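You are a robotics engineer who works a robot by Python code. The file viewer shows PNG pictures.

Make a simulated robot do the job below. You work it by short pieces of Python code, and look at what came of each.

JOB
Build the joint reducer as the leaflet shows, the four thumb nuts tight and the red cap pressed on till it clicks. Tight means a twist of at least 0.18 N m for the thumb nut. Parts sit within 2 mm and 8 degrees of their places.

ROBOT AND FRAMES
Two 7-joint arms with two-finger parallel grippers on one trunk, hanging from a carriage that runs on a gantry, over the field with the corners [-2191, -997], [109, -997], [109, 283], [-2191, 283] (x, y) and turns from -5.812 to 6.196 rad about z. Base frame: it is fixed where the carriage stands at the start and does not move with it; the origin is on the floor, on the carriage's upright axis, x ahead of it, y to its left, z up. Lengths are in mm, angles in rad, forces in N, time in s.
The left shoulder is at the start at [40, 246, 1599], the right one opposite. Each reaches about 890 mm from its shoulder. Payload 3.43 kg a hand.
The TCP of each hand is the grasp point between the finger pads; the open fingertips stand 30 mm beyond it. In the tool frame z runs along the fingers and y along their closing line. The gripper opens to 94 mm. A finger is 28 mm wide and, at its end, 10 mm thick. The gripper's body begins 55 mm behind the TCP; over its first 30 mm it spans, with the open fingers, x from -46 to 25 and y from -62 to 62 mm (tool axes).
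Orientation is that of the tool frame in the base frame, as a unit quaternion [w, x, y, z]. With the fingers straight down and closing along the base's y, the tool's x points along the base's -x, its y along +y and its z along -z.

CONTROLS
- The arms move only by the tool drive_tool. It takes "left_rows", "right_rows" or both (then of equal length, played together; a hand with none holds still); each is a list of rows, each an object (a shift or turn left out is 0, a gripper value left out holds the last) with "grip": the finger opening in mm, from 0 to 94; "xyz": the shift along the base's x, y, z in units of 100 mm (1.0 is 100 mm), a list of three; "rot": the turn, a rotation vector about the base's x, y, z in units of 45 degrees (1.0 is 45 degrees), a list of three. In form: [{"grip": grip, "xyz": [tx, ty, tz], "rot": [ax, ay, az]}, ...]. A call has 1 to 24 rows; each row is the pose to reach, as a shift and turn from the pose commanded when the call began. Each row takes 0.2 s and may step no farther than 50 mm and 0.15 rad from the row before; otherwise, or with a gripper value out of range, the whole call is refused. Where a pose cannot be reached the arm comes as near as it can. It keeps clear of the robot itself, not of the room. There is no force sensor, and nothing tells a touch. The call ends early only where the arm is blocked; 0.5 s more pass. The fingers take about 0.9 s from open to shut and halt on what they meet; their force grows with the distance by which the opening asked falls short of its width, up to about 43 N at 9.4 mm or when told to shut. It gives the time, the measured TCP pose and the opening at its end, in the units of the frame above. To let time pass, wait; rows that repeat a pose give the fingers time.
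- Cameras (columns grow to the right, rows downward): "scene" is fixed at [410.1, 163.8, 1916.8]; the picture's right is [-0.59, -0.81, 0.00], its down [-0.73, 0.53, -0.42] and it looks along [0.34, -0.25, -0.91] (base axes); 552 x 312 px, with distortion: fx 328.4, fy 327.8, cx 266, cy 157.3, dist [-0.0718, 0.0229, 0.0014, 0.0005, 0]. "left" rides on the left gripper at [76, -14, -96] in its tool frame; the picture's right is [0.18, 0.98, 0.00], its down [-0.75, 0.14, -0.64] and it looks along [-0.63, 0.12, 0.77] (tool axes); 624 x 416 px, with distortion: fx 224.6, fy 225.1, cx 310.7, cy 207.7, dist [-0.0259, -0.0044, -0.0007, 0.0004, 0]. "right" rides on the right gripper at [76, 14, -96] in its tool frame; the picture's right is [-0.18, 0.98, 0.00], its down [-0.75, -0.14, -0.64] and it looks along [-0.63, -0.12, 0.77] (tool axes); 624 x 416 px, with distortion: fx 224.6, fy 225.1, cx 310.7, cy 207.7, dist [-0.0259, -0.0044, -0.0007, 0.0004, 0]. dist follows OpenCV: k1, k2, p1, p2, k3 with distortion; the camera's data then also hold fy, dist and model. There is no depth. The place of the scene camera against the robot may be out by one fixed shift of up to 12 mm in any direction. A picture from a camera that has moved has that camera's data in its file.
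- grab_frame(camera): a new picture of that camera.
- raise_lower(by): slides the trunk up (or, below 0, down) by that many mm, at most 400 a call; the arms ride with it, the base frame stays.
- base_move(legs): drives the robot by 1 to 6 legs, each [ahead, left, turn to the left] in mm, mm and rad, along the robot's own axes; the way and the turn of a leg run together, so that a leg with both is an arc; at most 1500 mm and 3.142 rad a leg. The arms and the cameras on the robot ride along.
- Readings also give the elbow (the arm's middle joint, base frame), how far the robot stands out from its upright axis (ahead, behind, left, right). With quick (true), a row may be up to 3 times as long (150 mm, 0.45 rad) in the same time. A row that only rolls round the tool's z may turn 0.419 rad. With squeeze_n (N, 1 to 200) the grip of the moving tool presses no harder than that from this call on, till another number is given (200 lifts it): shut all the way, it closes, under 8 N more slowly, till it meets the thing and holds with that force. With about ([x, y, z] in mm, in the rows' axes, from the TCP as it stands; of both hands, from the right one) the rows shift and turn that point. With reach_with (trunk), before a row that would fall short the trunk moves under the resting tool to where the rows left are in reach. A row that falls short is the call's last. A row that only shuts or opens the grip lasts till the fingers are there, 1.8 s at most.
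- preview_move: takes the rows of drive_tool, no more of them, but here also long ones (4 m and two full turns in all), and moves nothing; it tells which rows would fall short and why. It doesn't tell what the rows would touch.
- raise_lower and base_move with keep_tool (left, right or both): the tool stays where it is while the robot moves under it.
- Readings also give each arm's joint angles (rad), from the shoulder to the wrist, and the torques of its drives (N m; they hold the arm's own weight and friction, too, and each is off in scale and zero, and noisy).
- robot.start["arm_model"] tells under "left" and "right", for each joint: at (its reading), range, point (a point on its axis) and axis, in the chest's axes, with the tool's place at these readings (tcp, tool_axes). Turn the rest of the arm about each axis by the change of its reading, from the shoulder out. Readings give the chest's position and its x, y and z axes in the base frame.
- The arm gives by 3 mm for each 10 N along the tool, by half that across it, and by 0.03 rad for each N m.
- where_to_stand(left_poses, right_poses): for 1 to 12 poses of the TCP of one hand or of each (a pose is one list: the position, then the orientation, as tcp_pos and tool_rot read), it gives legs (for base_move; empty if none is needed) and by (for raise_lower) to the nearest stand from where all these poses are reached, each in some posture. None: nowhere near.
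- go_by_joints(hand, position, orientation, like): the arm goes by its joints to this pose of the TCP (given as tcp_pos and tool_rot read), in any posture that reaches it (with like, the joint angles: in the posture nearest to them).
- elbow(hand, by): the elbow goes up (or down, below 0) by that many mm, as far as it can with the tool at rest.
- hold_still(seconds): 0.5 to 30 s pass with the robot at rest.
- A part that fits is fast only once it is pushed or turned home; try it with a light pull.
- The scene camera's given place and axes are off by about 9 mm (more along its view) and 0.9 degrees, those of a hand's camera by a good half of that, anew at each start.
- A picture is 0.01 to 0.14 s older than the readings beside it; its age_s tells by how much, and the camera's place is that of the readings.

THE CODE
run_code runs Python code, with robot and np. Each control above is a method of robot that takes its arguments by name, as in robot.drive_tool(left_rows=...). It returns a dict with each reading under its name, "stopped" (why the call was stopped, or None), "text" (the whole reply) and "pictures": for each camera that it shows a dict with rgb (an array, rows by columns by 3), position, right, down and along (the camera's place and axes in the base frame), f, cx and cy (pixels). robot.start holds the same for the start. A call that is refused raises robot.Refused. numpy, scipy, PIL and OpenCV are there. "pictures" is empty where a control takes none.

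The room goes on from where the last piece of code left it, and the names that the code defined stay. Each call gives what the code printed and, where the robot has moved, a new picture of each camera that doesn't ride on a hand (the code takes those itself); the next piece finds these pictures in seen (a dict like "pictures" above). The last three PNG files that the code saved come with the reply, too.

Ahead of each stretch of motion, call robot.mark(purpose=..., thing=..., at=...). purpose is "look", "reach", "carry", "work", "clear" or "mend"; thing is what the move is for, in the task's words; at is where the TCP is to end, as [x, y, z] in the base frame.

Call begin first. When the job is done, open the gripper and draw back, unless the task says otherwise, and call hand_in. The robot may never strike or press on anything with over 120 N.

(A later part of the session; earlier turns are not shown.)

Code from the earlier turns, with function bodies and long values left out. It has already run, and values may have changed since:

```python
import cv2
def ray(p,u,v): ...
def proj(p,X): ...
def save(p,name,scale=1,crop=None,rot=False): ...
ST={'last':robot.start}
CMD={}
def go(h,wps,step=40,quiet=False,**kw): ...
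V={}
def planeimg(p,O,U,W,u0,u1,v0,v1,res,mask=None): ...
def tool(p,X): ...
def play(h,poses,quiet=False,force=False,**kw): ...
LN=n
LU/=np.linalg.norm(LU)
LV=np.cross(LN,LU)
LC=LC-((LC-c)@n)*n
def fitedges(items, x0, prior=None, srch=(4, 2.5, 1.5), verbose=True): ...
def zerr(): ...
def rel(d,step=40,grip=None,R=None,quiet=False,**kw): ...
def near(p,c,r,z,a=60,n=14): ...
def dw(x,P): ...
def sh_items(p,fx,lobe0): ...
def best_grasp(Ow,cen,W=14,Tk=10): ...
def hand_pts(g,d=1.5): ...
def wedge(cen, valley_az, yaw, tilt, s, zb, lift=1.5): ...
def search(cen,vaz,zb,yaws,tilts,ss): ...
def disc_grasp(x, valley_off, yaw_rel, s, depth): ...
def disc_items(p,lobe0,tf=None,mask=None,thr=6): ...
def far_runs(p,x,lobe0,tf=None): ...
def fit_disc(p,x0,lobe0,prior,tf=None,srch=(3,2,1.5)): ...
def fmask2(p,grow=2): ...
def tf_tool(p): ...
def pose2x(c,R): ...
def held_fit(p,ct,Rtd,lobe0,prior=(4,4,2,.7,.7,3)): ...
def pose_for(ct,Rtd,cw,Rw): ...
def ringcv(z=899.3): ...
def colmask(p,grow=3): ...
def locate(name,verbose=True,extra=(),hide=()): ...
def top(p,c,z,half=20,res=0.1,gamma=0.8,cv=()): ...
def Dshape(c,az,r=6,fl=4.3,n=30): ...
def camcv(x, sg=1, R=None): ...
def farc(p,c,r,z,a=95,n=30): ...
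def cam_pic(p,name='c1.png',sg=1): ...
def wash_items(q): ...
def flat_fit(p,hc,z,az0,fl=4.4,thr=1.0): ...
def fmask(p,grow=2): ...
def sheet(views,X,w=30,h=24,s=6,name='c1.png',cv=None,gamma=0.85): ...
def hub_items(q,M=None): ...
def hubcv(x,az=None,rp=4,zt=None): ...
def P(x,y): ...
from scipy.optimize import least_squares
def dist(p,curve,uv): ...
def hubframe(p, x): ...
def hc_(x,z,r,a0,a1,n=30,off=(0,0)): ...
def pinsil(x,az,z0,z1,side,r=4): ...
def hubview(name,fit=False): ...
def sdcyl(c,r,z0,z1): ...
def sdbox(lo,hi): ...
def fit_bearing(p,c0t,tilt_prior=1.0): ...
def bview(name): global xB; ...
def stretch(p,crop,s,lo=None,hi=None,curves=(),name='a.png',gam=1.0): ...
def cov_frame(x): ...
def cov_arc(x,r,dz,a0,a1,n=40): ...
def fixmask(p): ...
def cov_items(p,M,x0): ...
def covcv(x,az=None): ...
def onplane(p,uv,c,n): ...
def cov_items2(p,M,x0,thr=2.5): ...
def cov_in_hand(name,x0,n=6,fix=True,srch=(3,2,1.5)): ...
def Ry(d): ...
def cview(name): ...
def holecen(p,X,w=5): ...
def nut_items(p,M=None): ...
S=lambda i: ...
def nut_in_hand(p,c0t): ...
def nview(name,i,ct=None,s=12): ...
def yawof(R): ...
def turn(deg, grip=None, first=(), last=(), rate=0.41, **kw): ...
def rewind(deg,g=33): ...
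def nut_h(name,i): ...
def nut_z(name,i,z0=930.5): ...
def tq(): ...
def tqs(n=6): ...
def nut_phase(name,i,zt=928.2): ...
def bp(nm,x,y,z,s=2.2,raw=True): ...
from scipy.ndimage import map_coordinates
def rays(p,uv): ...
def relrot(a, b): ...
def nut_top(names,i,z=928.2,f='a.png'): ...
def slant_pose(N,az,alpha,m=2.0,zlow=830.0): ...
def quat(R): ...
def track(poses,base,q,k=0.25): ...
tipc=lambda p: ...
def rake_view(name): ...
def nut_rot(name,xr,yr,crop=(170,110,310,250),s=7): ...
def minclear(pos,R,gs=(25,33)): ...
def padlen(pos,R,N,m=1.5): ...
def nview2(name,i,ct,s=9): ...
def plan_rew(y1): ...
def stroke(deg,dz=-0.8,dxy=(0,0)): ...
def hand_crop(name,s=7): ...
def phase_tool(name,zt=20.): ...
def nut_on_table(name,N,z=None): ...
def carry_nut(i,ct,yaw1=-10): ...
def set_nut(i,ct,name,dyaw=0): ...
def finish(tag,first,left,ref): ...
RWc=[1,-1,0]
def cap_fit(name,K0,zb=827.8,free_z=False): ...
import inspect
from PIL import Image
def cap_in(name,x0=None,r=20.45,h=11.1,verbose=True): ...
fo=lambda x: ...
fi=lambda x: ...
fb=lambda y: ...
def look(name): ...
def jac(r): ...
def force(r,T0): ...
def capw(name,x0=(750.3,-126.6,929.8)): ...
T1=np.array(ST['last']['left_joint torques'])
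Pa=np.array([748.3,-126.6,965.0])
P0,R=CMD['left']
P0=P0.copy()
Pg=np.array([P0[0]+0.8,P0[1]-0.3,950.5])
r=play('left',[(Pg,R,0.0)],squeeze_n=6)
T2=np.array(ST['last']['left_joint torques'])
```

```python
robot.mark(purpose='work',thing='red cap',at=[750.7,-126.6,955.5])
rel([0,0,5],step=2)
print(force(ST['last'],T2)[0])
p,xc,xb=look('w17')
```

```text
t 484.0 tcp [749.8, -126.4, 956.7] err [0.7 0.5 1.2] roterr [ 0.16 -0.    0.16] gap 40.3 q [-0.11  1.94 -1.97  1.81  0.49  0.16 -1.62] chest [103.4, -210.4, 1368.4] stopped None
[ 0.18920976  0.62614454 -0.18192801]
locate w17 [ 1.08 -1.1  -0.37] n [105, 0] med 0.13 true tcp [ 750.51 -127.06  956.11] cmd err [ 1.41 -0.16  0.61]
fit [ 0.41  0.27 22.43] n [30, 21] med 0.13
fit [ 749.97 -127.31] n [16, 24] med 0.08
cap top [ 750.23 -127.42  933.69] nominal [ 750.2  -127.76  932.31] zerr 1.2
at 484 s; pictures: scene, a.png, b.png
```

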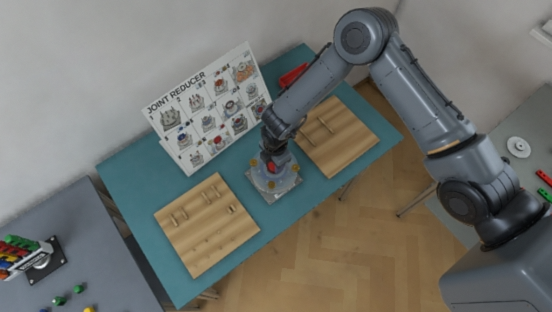

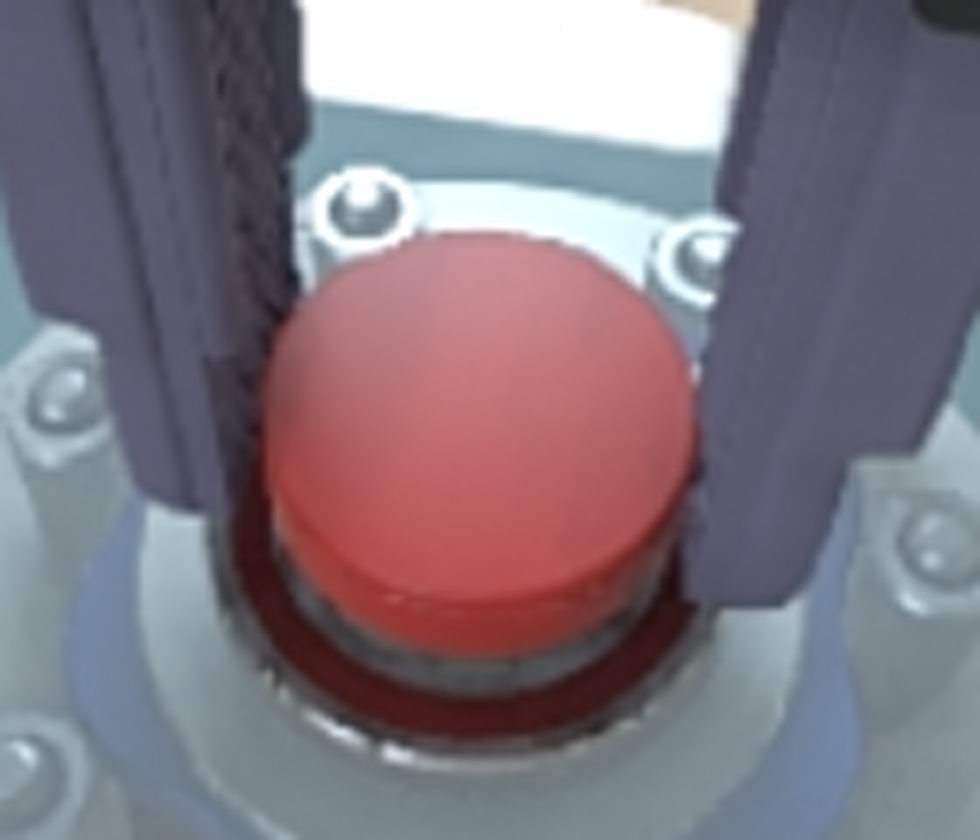

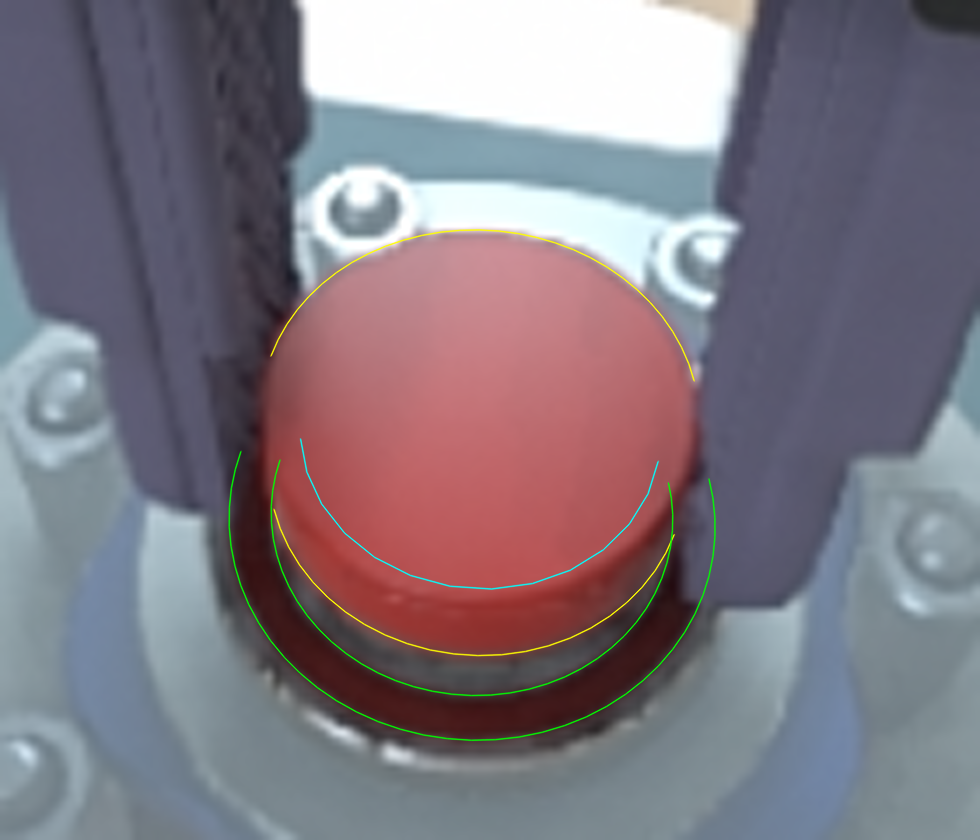

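```python
print(len(V), list(V.keys()))
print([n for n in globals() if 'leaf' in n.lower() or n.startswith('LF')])
p=V['w4']
a=np.clip(p['rgb'],0,255).astype(np.uint8)
c=Image.fromarray(a[0:230,0:175]).resize((175*6,230*6),Image.BICUBIC).rotate(-115,expand=True,resample=Image.BICUBIC); c.save('a.png')
import glob; print(glob.glob('*.png'))
```

```text
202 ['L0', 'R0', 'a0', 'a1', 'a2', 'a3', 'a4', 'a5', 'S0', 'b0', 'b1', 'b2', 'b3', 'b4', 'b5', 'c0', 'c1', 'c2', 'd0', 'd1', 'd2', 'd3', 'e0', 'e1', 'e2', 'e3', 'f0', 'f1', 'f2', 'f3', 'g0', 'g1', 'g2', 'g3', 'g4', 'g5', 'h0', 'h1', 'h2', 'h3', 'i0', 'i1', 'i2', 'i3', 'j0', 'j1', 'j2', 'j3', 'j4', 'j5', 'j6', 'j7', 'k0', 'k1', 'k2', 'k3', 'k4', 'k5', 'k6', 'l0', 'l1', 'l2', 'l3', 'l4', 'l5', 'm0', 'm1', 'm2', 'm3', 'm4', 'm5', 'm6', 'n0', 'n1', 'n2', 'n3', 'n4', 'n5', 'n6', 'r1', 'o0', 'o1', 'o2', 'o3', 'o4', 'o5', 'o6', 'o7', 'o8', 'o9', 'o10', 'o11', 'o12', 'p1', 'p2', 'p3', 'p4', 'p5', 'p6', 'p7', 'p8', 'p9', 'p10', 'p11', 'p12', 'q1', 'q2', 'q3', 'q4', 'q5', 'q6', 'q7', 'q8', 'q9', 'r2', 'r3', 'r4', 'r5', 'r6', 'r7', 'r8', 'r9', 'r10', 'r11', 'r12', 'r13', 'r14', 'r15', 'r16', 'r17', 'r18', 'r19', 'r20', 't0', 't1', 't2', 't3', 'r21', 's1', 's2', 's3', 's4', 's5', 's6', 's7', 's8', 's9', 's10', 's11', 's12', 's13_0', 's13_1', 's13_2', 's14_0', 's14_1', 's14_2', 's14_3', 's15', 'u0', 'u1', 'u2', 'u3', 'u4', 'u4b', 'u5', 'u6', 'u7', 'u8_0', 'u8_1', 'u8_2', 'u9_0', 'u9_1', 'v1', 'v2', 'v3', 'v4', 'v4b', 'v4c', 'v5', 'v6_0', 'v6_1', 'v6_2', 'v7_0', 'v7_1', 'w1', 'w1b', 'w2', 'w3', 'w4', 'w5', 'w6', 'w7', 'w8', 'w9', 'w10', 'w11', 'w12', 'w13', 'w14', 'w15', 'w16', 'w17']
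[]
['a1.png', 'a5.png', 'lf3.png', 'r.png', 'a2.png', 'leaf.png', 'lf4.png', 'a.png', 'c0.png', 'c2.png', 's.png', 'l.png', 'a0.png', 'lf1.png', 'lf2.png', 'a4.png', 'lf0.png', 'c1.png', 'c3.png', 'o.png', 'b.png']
at 484 s; pictures: a.png
```

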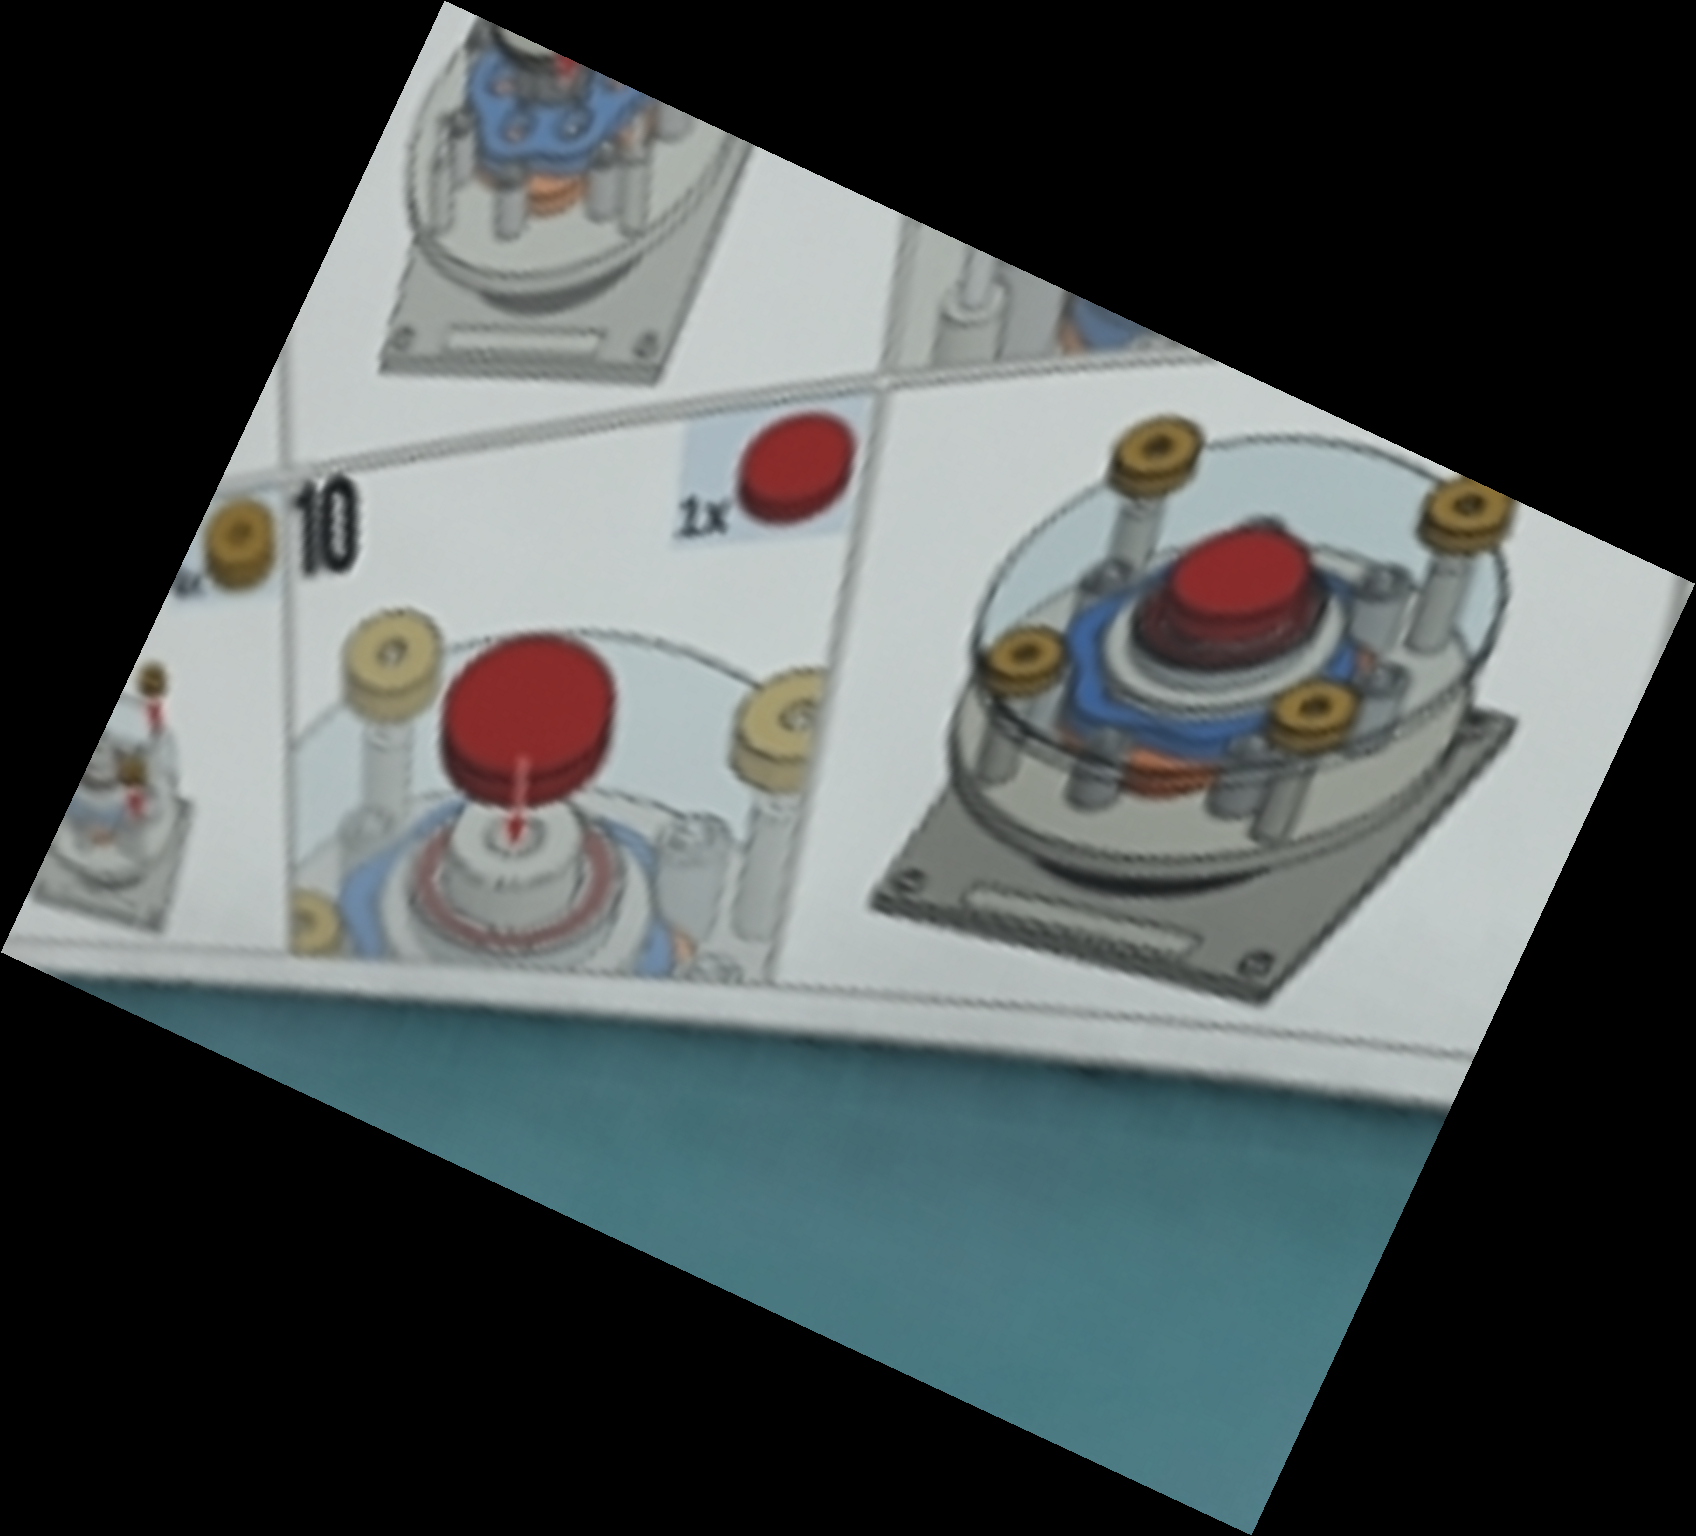

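```python
import os
print(os.getcwd())
for f in ['leaf.png','lf0.png','lf1.png','lf2.png','lf3.png','lf4.png']: print(f,Image.open(f).size)
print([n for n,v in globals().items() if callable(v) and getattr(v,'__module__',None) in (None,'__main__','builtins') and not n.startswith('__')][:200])
Image.open('leaf.png').save('a.png'); Image.open('lf4.png').save('b.png'); Image.open('lf3.png').save('c.png')
```

```text
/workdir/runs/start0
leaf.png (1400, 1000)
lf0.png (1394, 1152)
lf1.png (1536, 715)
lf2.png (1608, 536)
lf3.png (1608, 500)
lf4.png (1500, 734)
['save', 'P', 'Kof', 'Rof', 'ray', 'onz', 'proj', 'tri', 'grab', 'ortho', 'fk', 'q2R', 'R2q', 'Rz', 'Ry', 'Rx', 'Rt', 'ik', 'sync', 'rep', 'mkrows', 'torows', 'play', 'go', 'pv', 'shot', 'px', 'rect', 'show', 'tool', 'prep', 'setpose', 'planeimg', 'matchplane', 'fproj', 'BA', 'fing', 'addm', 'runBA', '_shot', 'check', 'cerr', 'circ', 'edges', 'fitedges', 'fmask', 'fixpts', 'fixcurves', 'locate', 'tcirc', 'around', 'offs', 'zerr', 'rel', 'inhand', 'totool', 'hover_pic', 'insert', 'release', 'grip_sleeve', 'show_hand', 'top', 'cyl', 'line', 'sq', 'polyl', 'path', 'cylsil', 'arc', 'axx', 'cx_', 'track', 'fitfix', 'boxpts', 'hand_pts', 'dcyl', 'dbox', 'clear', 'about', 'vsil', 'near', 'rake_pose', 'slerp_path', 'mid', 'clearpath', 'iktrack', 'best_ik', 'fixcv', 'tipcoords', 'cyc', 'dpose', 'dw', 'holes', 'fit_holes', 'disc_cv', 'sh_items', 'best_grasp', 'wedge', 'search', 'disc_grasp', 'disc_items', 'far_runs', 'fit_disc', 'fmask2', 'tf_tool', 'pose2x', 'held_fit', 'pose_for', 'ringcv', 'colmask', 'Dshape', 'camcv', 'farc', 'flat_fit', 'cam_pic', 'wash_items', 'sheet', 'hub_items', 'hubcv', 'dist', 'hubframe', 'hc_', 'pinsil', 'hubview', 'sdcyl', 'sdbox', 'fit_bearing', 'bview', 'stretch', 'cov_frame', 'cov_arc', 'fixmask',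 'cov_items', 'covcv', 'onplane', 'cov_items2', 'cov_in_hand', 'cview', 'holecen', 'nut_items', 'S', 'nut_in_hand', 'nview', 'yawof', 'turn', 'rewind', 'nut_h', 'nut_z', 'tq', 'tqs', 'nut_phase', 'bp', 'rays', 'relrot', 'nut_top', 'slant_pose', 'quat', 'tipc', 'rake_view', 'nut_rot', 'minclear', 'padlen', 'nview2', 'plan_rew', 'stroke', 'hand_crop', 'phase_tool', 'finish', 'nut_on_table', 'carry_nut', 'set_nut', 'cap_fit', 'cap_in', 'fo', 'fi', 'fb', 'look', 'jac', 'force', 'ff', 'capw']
at 484 s; pictures: a.png, b.png, c.png
```

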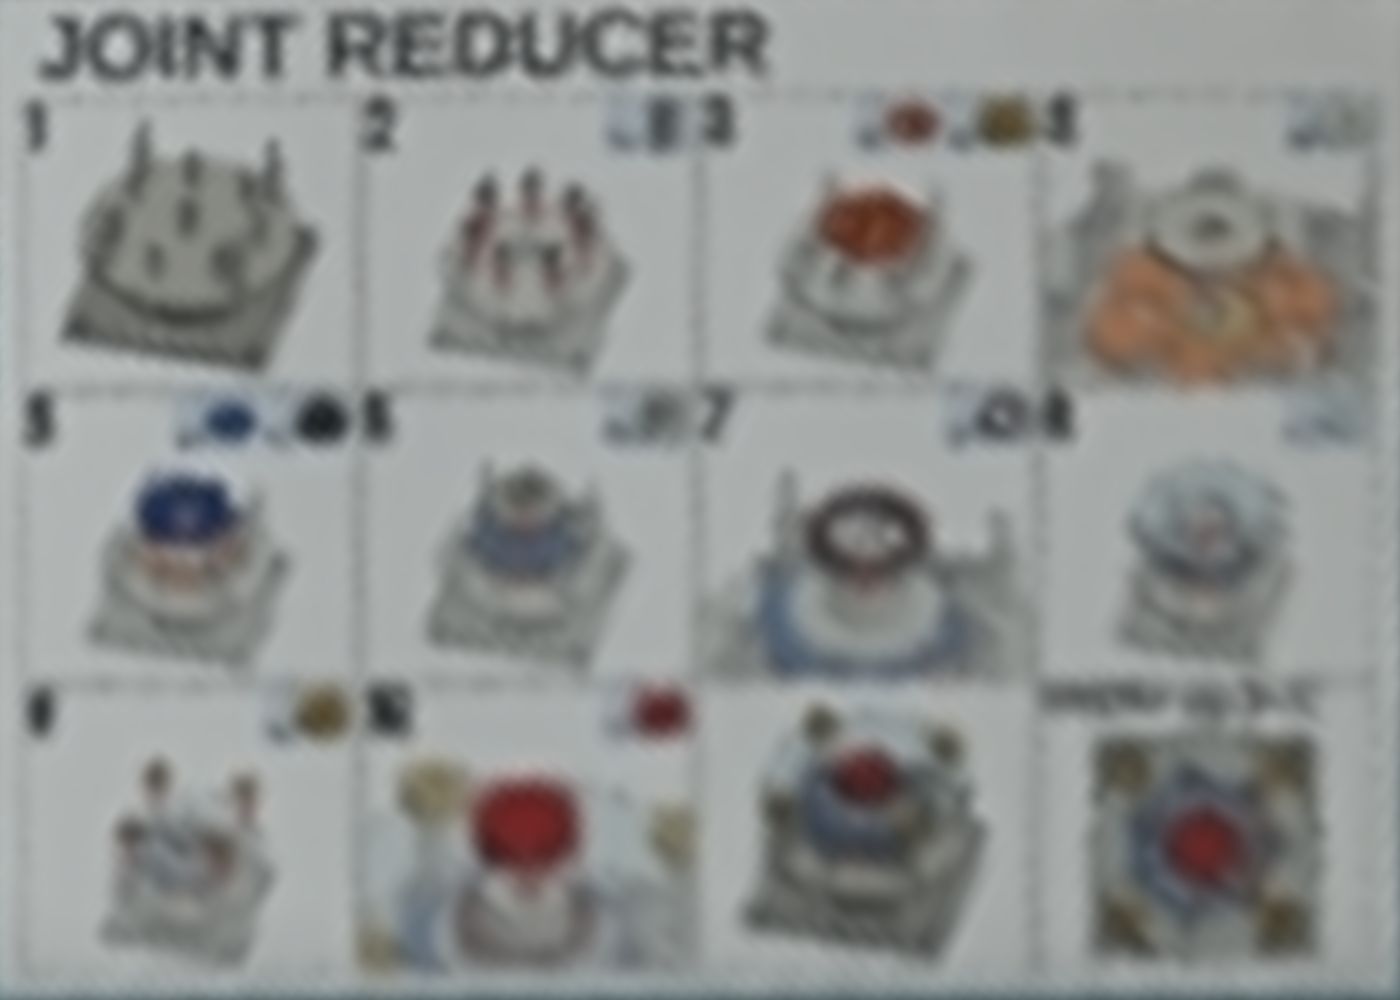

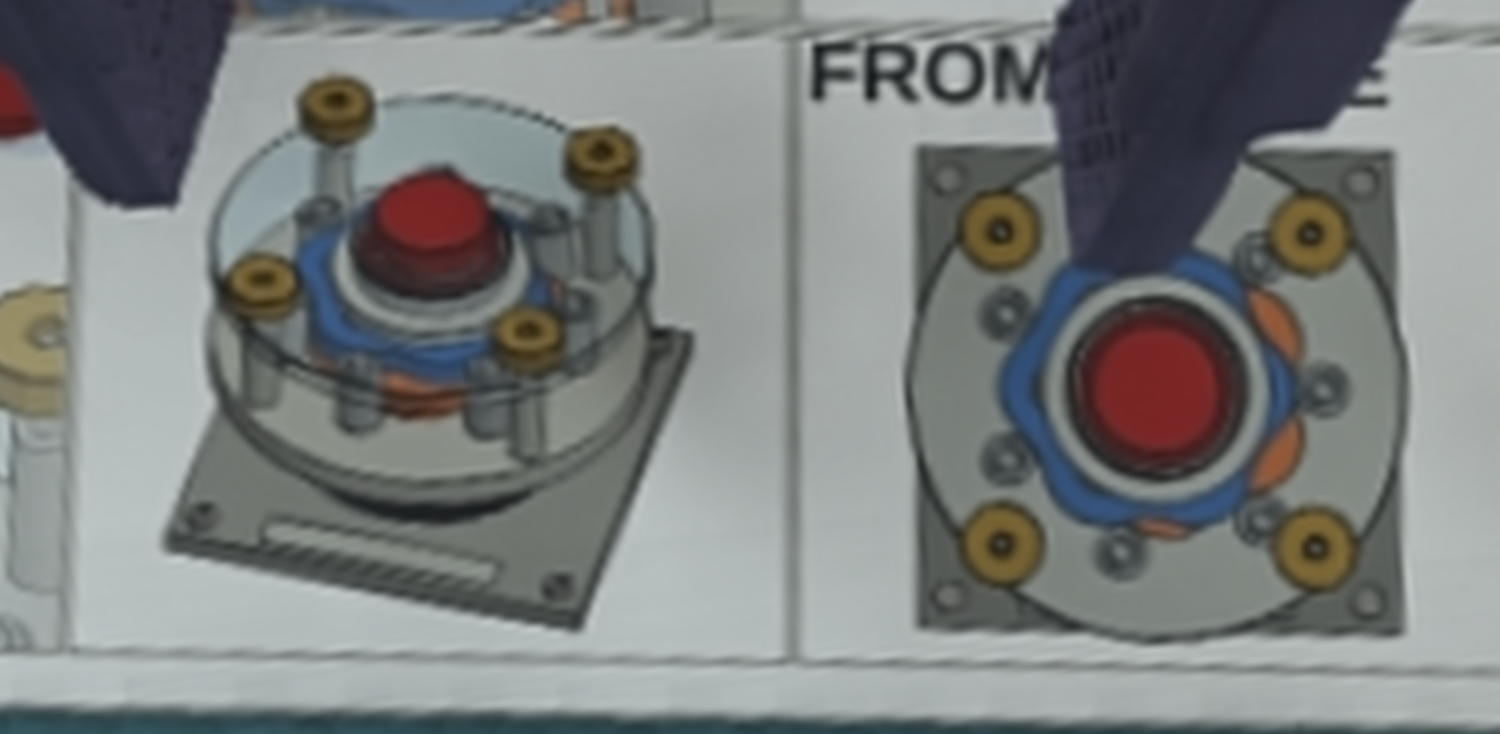

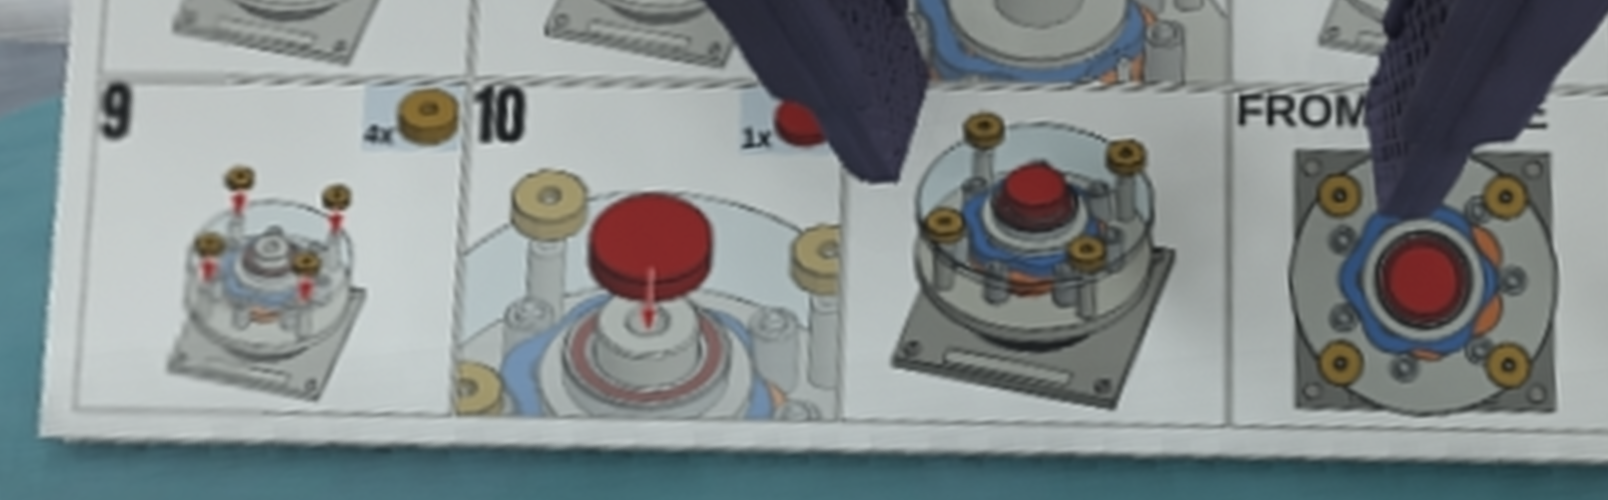

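```python
# pixel of the final panel's cap in w4
p=V['w4']
p=V['w4']; d=ray(p,31,67) if len(inspect.signature(ray).parameters)>=3 else ray(p,(31,67)); print(d)
```

```text
(array([ 763.39419226, -207.17451717, 1087.61040134]), array([ 0.72055139,  0.20812571, -0.66142981]))
at 484 s; pictures: none, as the robot has not moved
```

```python
o,d=ray(V['w4'],31,67); X=o+d*((LC-o)@LN)/(d@LN); print(X,(X-LC)@LU,(X-LC)@LV)
sc=[]
for k,q in V.items():
    if k=='S0' or q['rgb'].shape[0]!=416: continue
    c=proj(q,np.array([X+a*LU+b*LV for a in(-30,30) for b in(-35,25)]))
    if c[:,0].min()<3 or c[:,0].max()>620 or c[:,1].min()<3 or c[:,1].max()>412: continue
    u0=proj(q,X); J=np.c_[proj(q,X+LU)-u0,proj(q,X+LV)-u0]; sv=np.linalg.svd(J)[1]
    col=q['rgb'][int(u0[1]),int(u0[0])]
    sc.append((round(float(np.linalg.norm(J[:,1])),2),np.round(sv,2),k,np.round(col)))
sc.sort(key=lambda z:-z[0])
for s_ in sc[:25]: print(s_)
ims=[]
for s_ in sc[:12]:
    im,m=planeimg(V[s_[2]],X,LU,-LV,-42,42,-30,45,0.2); ims.append(im)
save(np.vstack([np.hstack(ims[i:i+4]) for i in (0,4,8)]),'a.png')
```

```text
[ 988.33585587 -142.20185381  881.12530762] 60.494505451053186 78.61891615937536
(1.48, array([1.56, 1.21]), 'u9_1', array([132.,  41.,  41.]))
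(1.36, array([1.45, 1.05]), 'n5', array([136.,  42.,  42.]))
(1.34, array([1.36, 1.02]), 'b5', array([129.,  40.,  40.]))
(1.34, array([1.41, 1.  ]), 'm5', array([133.,  42.,  42.]))
(1.33, array([1.41, 1.03]), 'n4', array([136.,  42.,  42.]))
(1.31, array([1.37, 0.99]), 'm4', array([131.,  41.,  40.]))
(1.3, array([1.31, 0.69]), 'b2', array([128.,  43.,  43.]))
(1.3, array([1.37, 1.  ]), 'k4', array([130.,  41.,  41.]))
(1.29, array([1.37, 1.02]), 'n3', array([132.,  42.,  42.]))
(1.27, array([1.34, 0.99]), 'k3', array([130.,  40.,  39.]))
(1.27, array([1.34, 1.  ]), 'p9', array([140.,  44.,  44.]))
(1.25, array([1.31, 0.97]), 'k2', array([137.,  44.,  43.]))
(1.24, array([1.31, 0.96]), 'm2', array([135.,  42.,  42.]))
(1.24, array([1.3 , 0.96]), 'm3', array([133.,  42.,  41.]))
(1.24, array([1.32, 0.99]), 'n6', array([134.,  41.,  42.]))
(1.21, array([1.26, 0.97]), 'p8', array([131.,  41.,  40.]))
(1.19, array([1.31, 1.01]), 'o7', array([132.,  41.,  42.]))
(1.18, array([1.24, 0.95]), 'p4', array([128.,  41.,  41.]))
(1.18, array([1.26, 0.9 ]), 'q6', array([129.,  40.,  40.]))
(1.18, array([1.26, 0.9 ]), 'q7', array([132.,  41.,  41.]))
(1.17, array([1.17, 1.15]), 'a4', array([122.,  38.,  38.]))
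(1.16, array([1.22, 0.95]), 'p12', array([133.,  42.,  41.]))
(1.15, array([1.16, 0.95]), 'b4', array([130.,  41.,  40.]))
(1.15, array([1.27, 1.01]), 'o12', array([140.,  44.,  44.]))
(1.14, array([1.22, 0.88]), 'q4', array([134.,  42.,  42.]))
at 484 s; pictures: a.png
```

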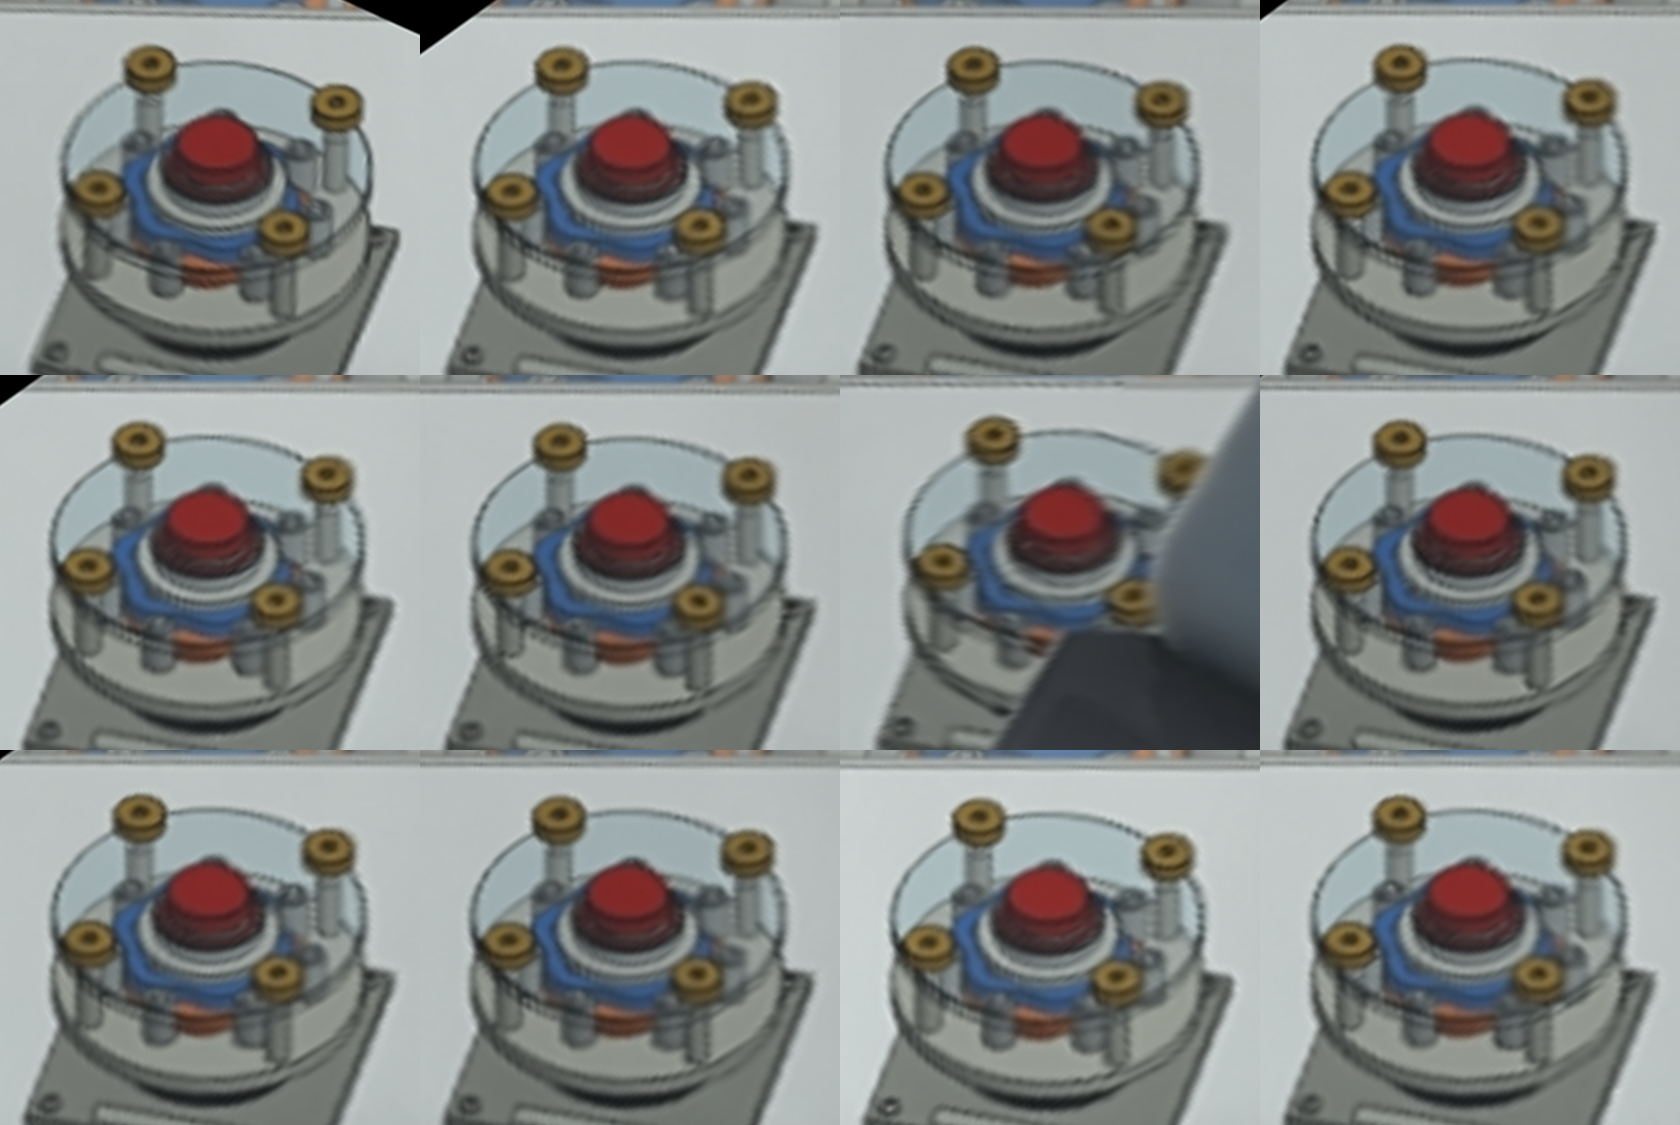

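```python
def stack(X,keys,box,res=0.1,ref=None):
    base,m0=planeimg(V[ref or keys[0]],X,LU,-LV,*box,res); g0=cv2.GaussianBlur(base.mean(2),(0,0),2)
    acc=np.zeros_like(base); wsum=np.zeros(base.shape[:2],np.float32); used=[]
    for k in keys:
        im,m=planeimg(V[k],X,LU,-LV,*box,res); g=cv2.GaussianBlur(im.mean(2),(0,0),2)
        try:
            sh,_=cv2.phaseCorrelate(g0,g); W=np.array([[1,0,sh[0]],[0,1,sh[1]]],np.float32)
            cc,W=cv2.findTransformECC(g0,g,W,cv2.MOTION_AFFINE,(3,60,1e-6),m,5)
        except Exception as e: continue
        if cc<0.975: continue
        fl=cv2.INTER_CUBIC|cv2.WARP_INVERSE_MAP; sz=base.shape[1::-1]
        w=(cv2.warpAffine(m,W,sz,flags=cv2.WARP_INVERSE_MAP)>250).astype(np.float32)
        acc+=cv2.warpAffine(im,W,sz,flags=fl)*w[...,None]; wsum+=w; used.append(k)
    print(len(used),'views'); return acc/np.maximum(wsum,1e-3)[...,None]
A=stack(X,[s_[2] for s_ in sc[:45] if s_[2]!='b2'],(-40,40,-27,40),0.08,ref='n5')
def rl(A,sig,n=25):
    e=A.copy()+1; 
    for i in range(n): e=e*cv2.GaussianBlur((A+1)/np.maximum(cv2.GaussianBlur(e,(0,0),sig),1e-3),(0,0),sig)
    return e-1
A2=rl(np.clip(A,0,255),6.5,30)
save(np.clip(A2*1.25,0,255),'a.png'); print(A2.shape)
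```

```text
5 views
(838, 1000, 3)
at 484 s; pictures: a.png
```

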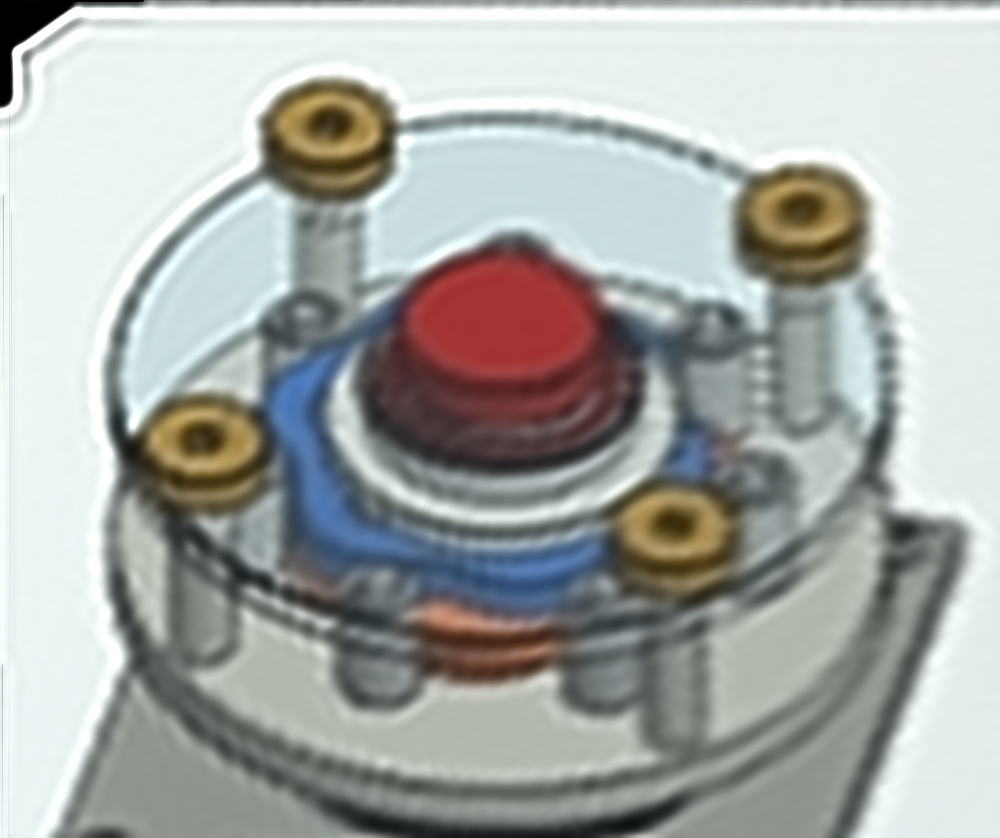

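```python
A=stack(X,[s_[2] for s_ in sc[:60] if s_[2]!='b2'],(-36,36,-24,34),0.08,ref='k4')
A2=rl(np.clip(A,0,255),6.5,40)
G=A2[...,0]
def ell_fit(c0,a,b,rng=(0,360),srch=14,ch=G):
    # dark outline around a top face: minimum along the radius
    c=np.array(c0,float)
    for it in range(3):
        th=np.radians(np.linspace(*rng,72)); P=c+np.c_[a*np.cos(th),b*np.sin(th)]; N=np.c_[b*np.cos(th),a*np.sin(th)]; N/=np.linalg.norm(N,axis=1)[:,None]
        s=np.arange(-srch,srch+.1,.5); Q=P[:,None]+s[None,:,None]*N[:,None]
        pr=map_coordinates(ch,[Q[...,1],Q[...,0]],order=1); g=-np.gradient(pr,axis=1); j=g.argmax(1); E=Q[np.arange(len(P)),j]
        so=least_squares(lambda x:(np.hypot((E[:,0]-x[0])/x[2],(E[:,1]-x[1])/x[3])-1)*x[3],[*c,a,b],loss='cauchy',f_scale=1); c=so.x[:2];a,b=so.x[2:]; srch=8
    return so.x,E
out=np.ascontiguousarray(np.clip(A2*1.25,0,255).astype(np.uint8))
save(out,'a.png'); print(A2.shape)
```

```text
25 views
(725, 900, 3)
at 484 s; pictures: a.png
```

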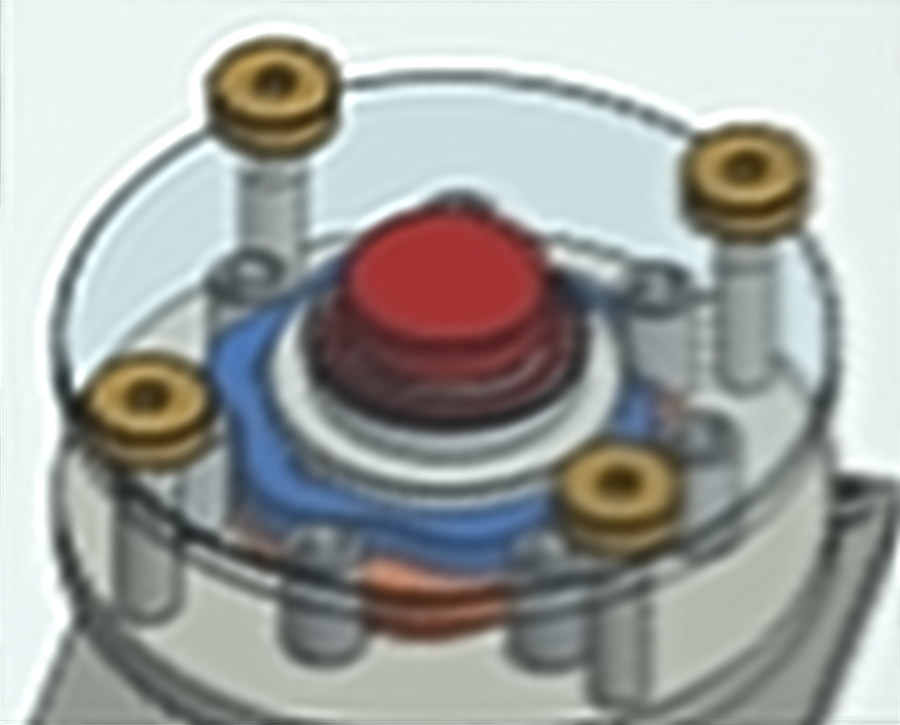

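```python
nc=[]
for c0 in [(274,84),(746,171),(619,486),(147,399)]:
    x,E=ell_fit(c0,55,36,srch=10); nc.append(x); print(np.round(x,1))
    cv2.ellipse(out,((x[0],x[1]),(2*x[2],2*x[3]),0),(255,255,0),1)
nc=np.array(nc); xk,E=ell_fit((446,277),95,62,srch=12); print('cap',np.round(xk,1))
cv2.ellipse(out,((xk[0],xk[1]),(2*xk[2],2*xk[3]),0),(255,255,0),1)
m=nc[:,:2].mean(0); e1=(nc[1,:2]-nc[0,:2]+nc[2,:2]-nc[3,:2])/2; e2=(nc[3,:2]-nc[0,:2]+nc[2,:2]-nc[1,:2])/2
sx=np.hypot(e1[0],e2[0])/97.8; sy=np.hypot(e1[1],e2[1])/97.8; sz=np.sqrt(sx**2-sy**2)
print('centre',m,'sx,sy,sz',sx,sy,sz,'elev',np.degrees(np.arcsin(sy/sx)),'cap above nuts',(m[1]-xk[1])/sz,'dx',(xk[0]-m[0])/sx,'r nut',nc[:,2]/sx,'r cap',xk[2]/sx)
save(out,'a.png')
col=A2[:,440:452].mean(1)
for y in range(190,520,4): print(y,np.round(col[y]).astype(int),end=' | ')
```

```text
[273.8  84.1  52.4  32. ]
[745.3 170.2  50.1  32.1]
[618.3 482.8  52.2  34.4]
[148.5 398.4  55.3  32.4]
cap [446.6 279.3  94.9  58.2]
centre [446.48144284 283.87339636] sx,sy,sz 4.9823727237904585 3.3212859015343272 3.713906019144866 elev 41.80574955513877 cap above nuts 1.2197137529732065 dx 0.02581010656399895 r nut [10.52417338 10.06465911 10.47655475 11.09113444] r cap 19.03920990334517
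190 [130 141 143] | 194 [ 97 105 106] | 198 [78 79 81] | 202 [71 64 65] | 206 [73 53 54] | 210 [80 45 46] | 214 [93 43 43] | 218 [109  46  46] | 222 [123  48  48] | 226 [130  47  47] | 230 [132  44  44] | 234 [132  42  41] | 238 [133  41  41] | 242 [134  42  41] | 246 [134  42  42] | 250 [133  42  41] | 254 [133  41  41] | 258 [133  41  41] | 262 [133  42  41] | 266 [133  42  41] | 270 [133  42  41] | 274 [133  42  41] | 278 [133  42  41] | 282 [133  42  41] | 286 [133  42  41] | 290 [133  42  41] | 294 [133  42  41] | 298 [133  41  41] | 302 [133  42  41] | 306 [133  42  41] | 310 [133  42  41] | 314 [132  41  41] | 318 [131  41  41] | 322 [131  44  44] | 326 [132  49  49] | 330 [129  52  53] | 334 [116  48  49] | 338 [97 38 39] | 342 [81 30 31] | 346 [74 29 29] | 350 [74 31 32] | 354 [78 36 37] | 358 [84 40 41] | 362 [89 43 44] | 366 [92 45 45] | 370 [90 44 45] | 374 [86 44 45] | 378 [82 46 46] | 382 [81 51 51] | 386 [79 56 57] | 390 [76 58 59] | 394 [69 55 55] | 398 [63 50 50] | 402 [61 48 49] | 406 [63 49 50] | 410 [64 50 51] | 414 [56 44 46] | 418 [42 35 36] | 422 [34 30 31] | 426 [36 35 36] | 430 [53 55 56] | 434 [83 88 89] | 438 [117 123 124] | 442 [134 141 142] | 446 [129 137 137] | 450 [112 120 119] | 454 [ 94 102 102] | 458 [88 96 94] | 462 [ 98 105 103] | 466 [124 132 129] | 470 [159 166 163] | 474 [182 189 185] | 478 [172 179 176] | 482 [132 139 136] | 486 [90 97 95] | 490 [69 76 76] | 494 [73 82 83] | 498 [ 97 107 111] | 502 [116 128 136] | 506 [105 120 135] | 510 [ 78  97 118] | 514 [ 61  82 109] | 518 [ 57  81 113] |
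at 484 s; pictures: a.png
```

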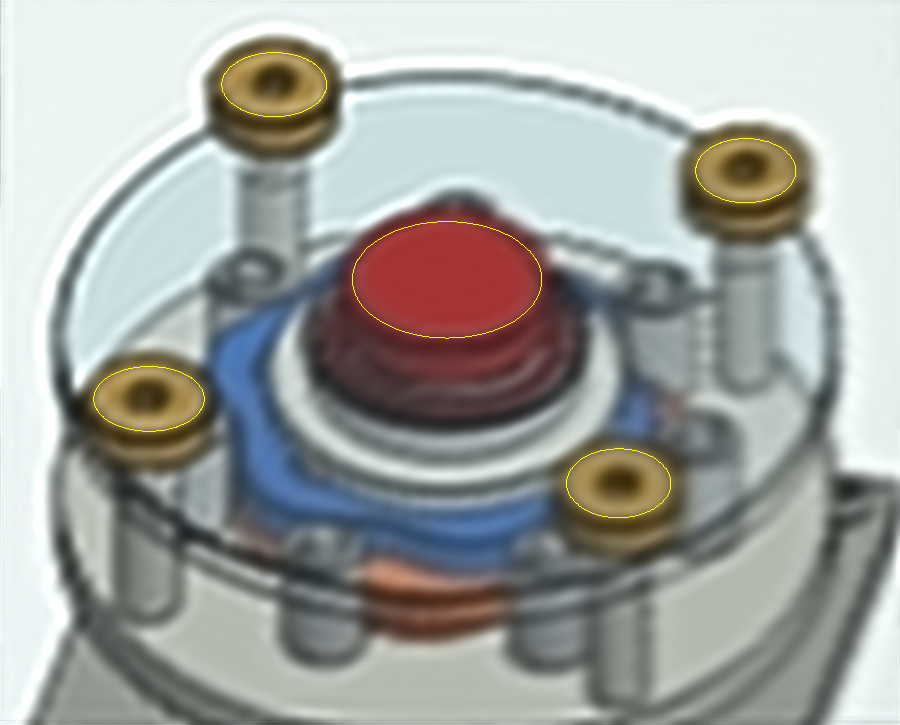

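```python
def near_top(name,x0):
    # image row of the cap's near top edge and far edge, turned into a slide along the tool's z (x, y kept)
    p=V[name]; res=[]
    for kind in (0,1,2):
        def cv(z):
            c=tool(p,[x0[0],x0[1],z[0]])
            return farc(p,c,20.45,c[2]-.6,45,40) if kind==0 else near(p,c,20.45,c[2]-(0.6 if kind==1 else 11.1),45,40)
        kw=dict(thr=8,w=RWc,sign=-1) if kind!=1 else dict(thr=3,w=[0,.5,.5],sign=-1)
        res.append(fitedges([(p,cv,kw)],[x0[2]],srch=(2.5,1.5,1.2),verbose=False)[0])
    return np.array(res)
for n,z0 in [('w3',24),('w4',24),('w5',24),('w6',24),('w7',24),('w8',24),('w9',23),('w10',22.7),('w11',22.7),('w12',22.6),('w16',22),('w17',22.3)]:
    z=near_top(n,(0.45,0.33,z0)); print(n,np.round(z,2),'tcp',np.round(V[n]['tt'],2),'cap top',np.round(V[n]['tt'][2]-z,2))
```

```text
w3 [24.11 23.02 24.44] tcp [ 710.64 -526.58  862.63] cap top [838.52 839.61 838.19]
w4 [24.23 22.69 24.43] tcp [ 754.01 -127.21  985.62] cap top [961.39 962.93 961.19]
w5 [24.54 22.82 24.44] tcp [ 749.1  -124.75  965.64] cap top [941.09 942.82 941.2 ]
w6 [24.57 22.81 24.48] tcp [ 750.56 -125.87  965.29] cap top [940.72 942.48 940.81]
w7 [24.32 22.88 24.48] tcp [ 749.96 -125.41  955.04] cap top [930.72 932.15 930.56]
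w8 [24.3  22.84 24.22] tcp [ 750.81 -125.4   954.05] cap top [929.75 931.21 929.83]
w9 [22.94 21.62 22.97] tcp [ 750.76 -125.42  952.57] cap top [929.63 930.94 929.59]
w10 [22.88 21.27 22.86] tcp [ 750.16 -125.38  956.72] cap top [933.84 935.46 933.86]
w11 [22.75 21.08 22.8 ] tcp [ 750.62 -125.34  964.77] cap top [942.02 943.69 941.96]
w12 [22.47 21.25 22.65] tcp [ 750.91 -126.05  952.64] cap top [930.16 931.39 929.99]
w16 [21.84 20.62 21.98] tcp [ 750.73 -126.58  951.65] cap top [929.81 931.03 929.67]
w17 [22.46 20.89 22.35] tcp [ 750.51 -127.06  956.11] cap top [933.66 935.23 933.76]
at 484 s; pictures: none, as the robot has not moved
```

```python
P0,R=CMD['left']; P0=P0.copy()
robot.mark(purpose='work',thing='red cap',at=[750.5,-127.0,986.0])
play('left',[(P0+[0,0,3],R,0.0),(P0+[0,0,10],R,0.0),(P0+[0,0,24],R,0.0),(P0+[0,0,30],R,0.0)],squeeze_n=200)
TC=np.array([0.45,0.3,22.3])
p,xc,xb=look('w18')
```

```text
t 485.3 tcp [749.8, -126.9, 984.9] err [ 0.7 -0.  -0.6] roterr [ 0.16 -0.    0.16] gap 39.8 q [-0.11  2.02 -1.99  1.86  0.48  0.19 -1.64] chest [103.6, -210.7, 1369.2] stopped None
locate w18 [ 1.15 -0.25 -0.65] n [85, 0] med 0.09 true tcp [ 750.65 -127.08  984.41] cmd err [ 1.55 -0.18 -1.09]
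fit [ 0.34  0.27 22.27] n [30, 21] med 0.11
fit [ 749.94 -127.31] n [30, 39] med 0.07
cap top [ 750.38 -127.35  962.14] nominal [ 750.35 -127.46  962.11] zerr -0.6
at 485 s; pictures: scene, a.png, b.png
```

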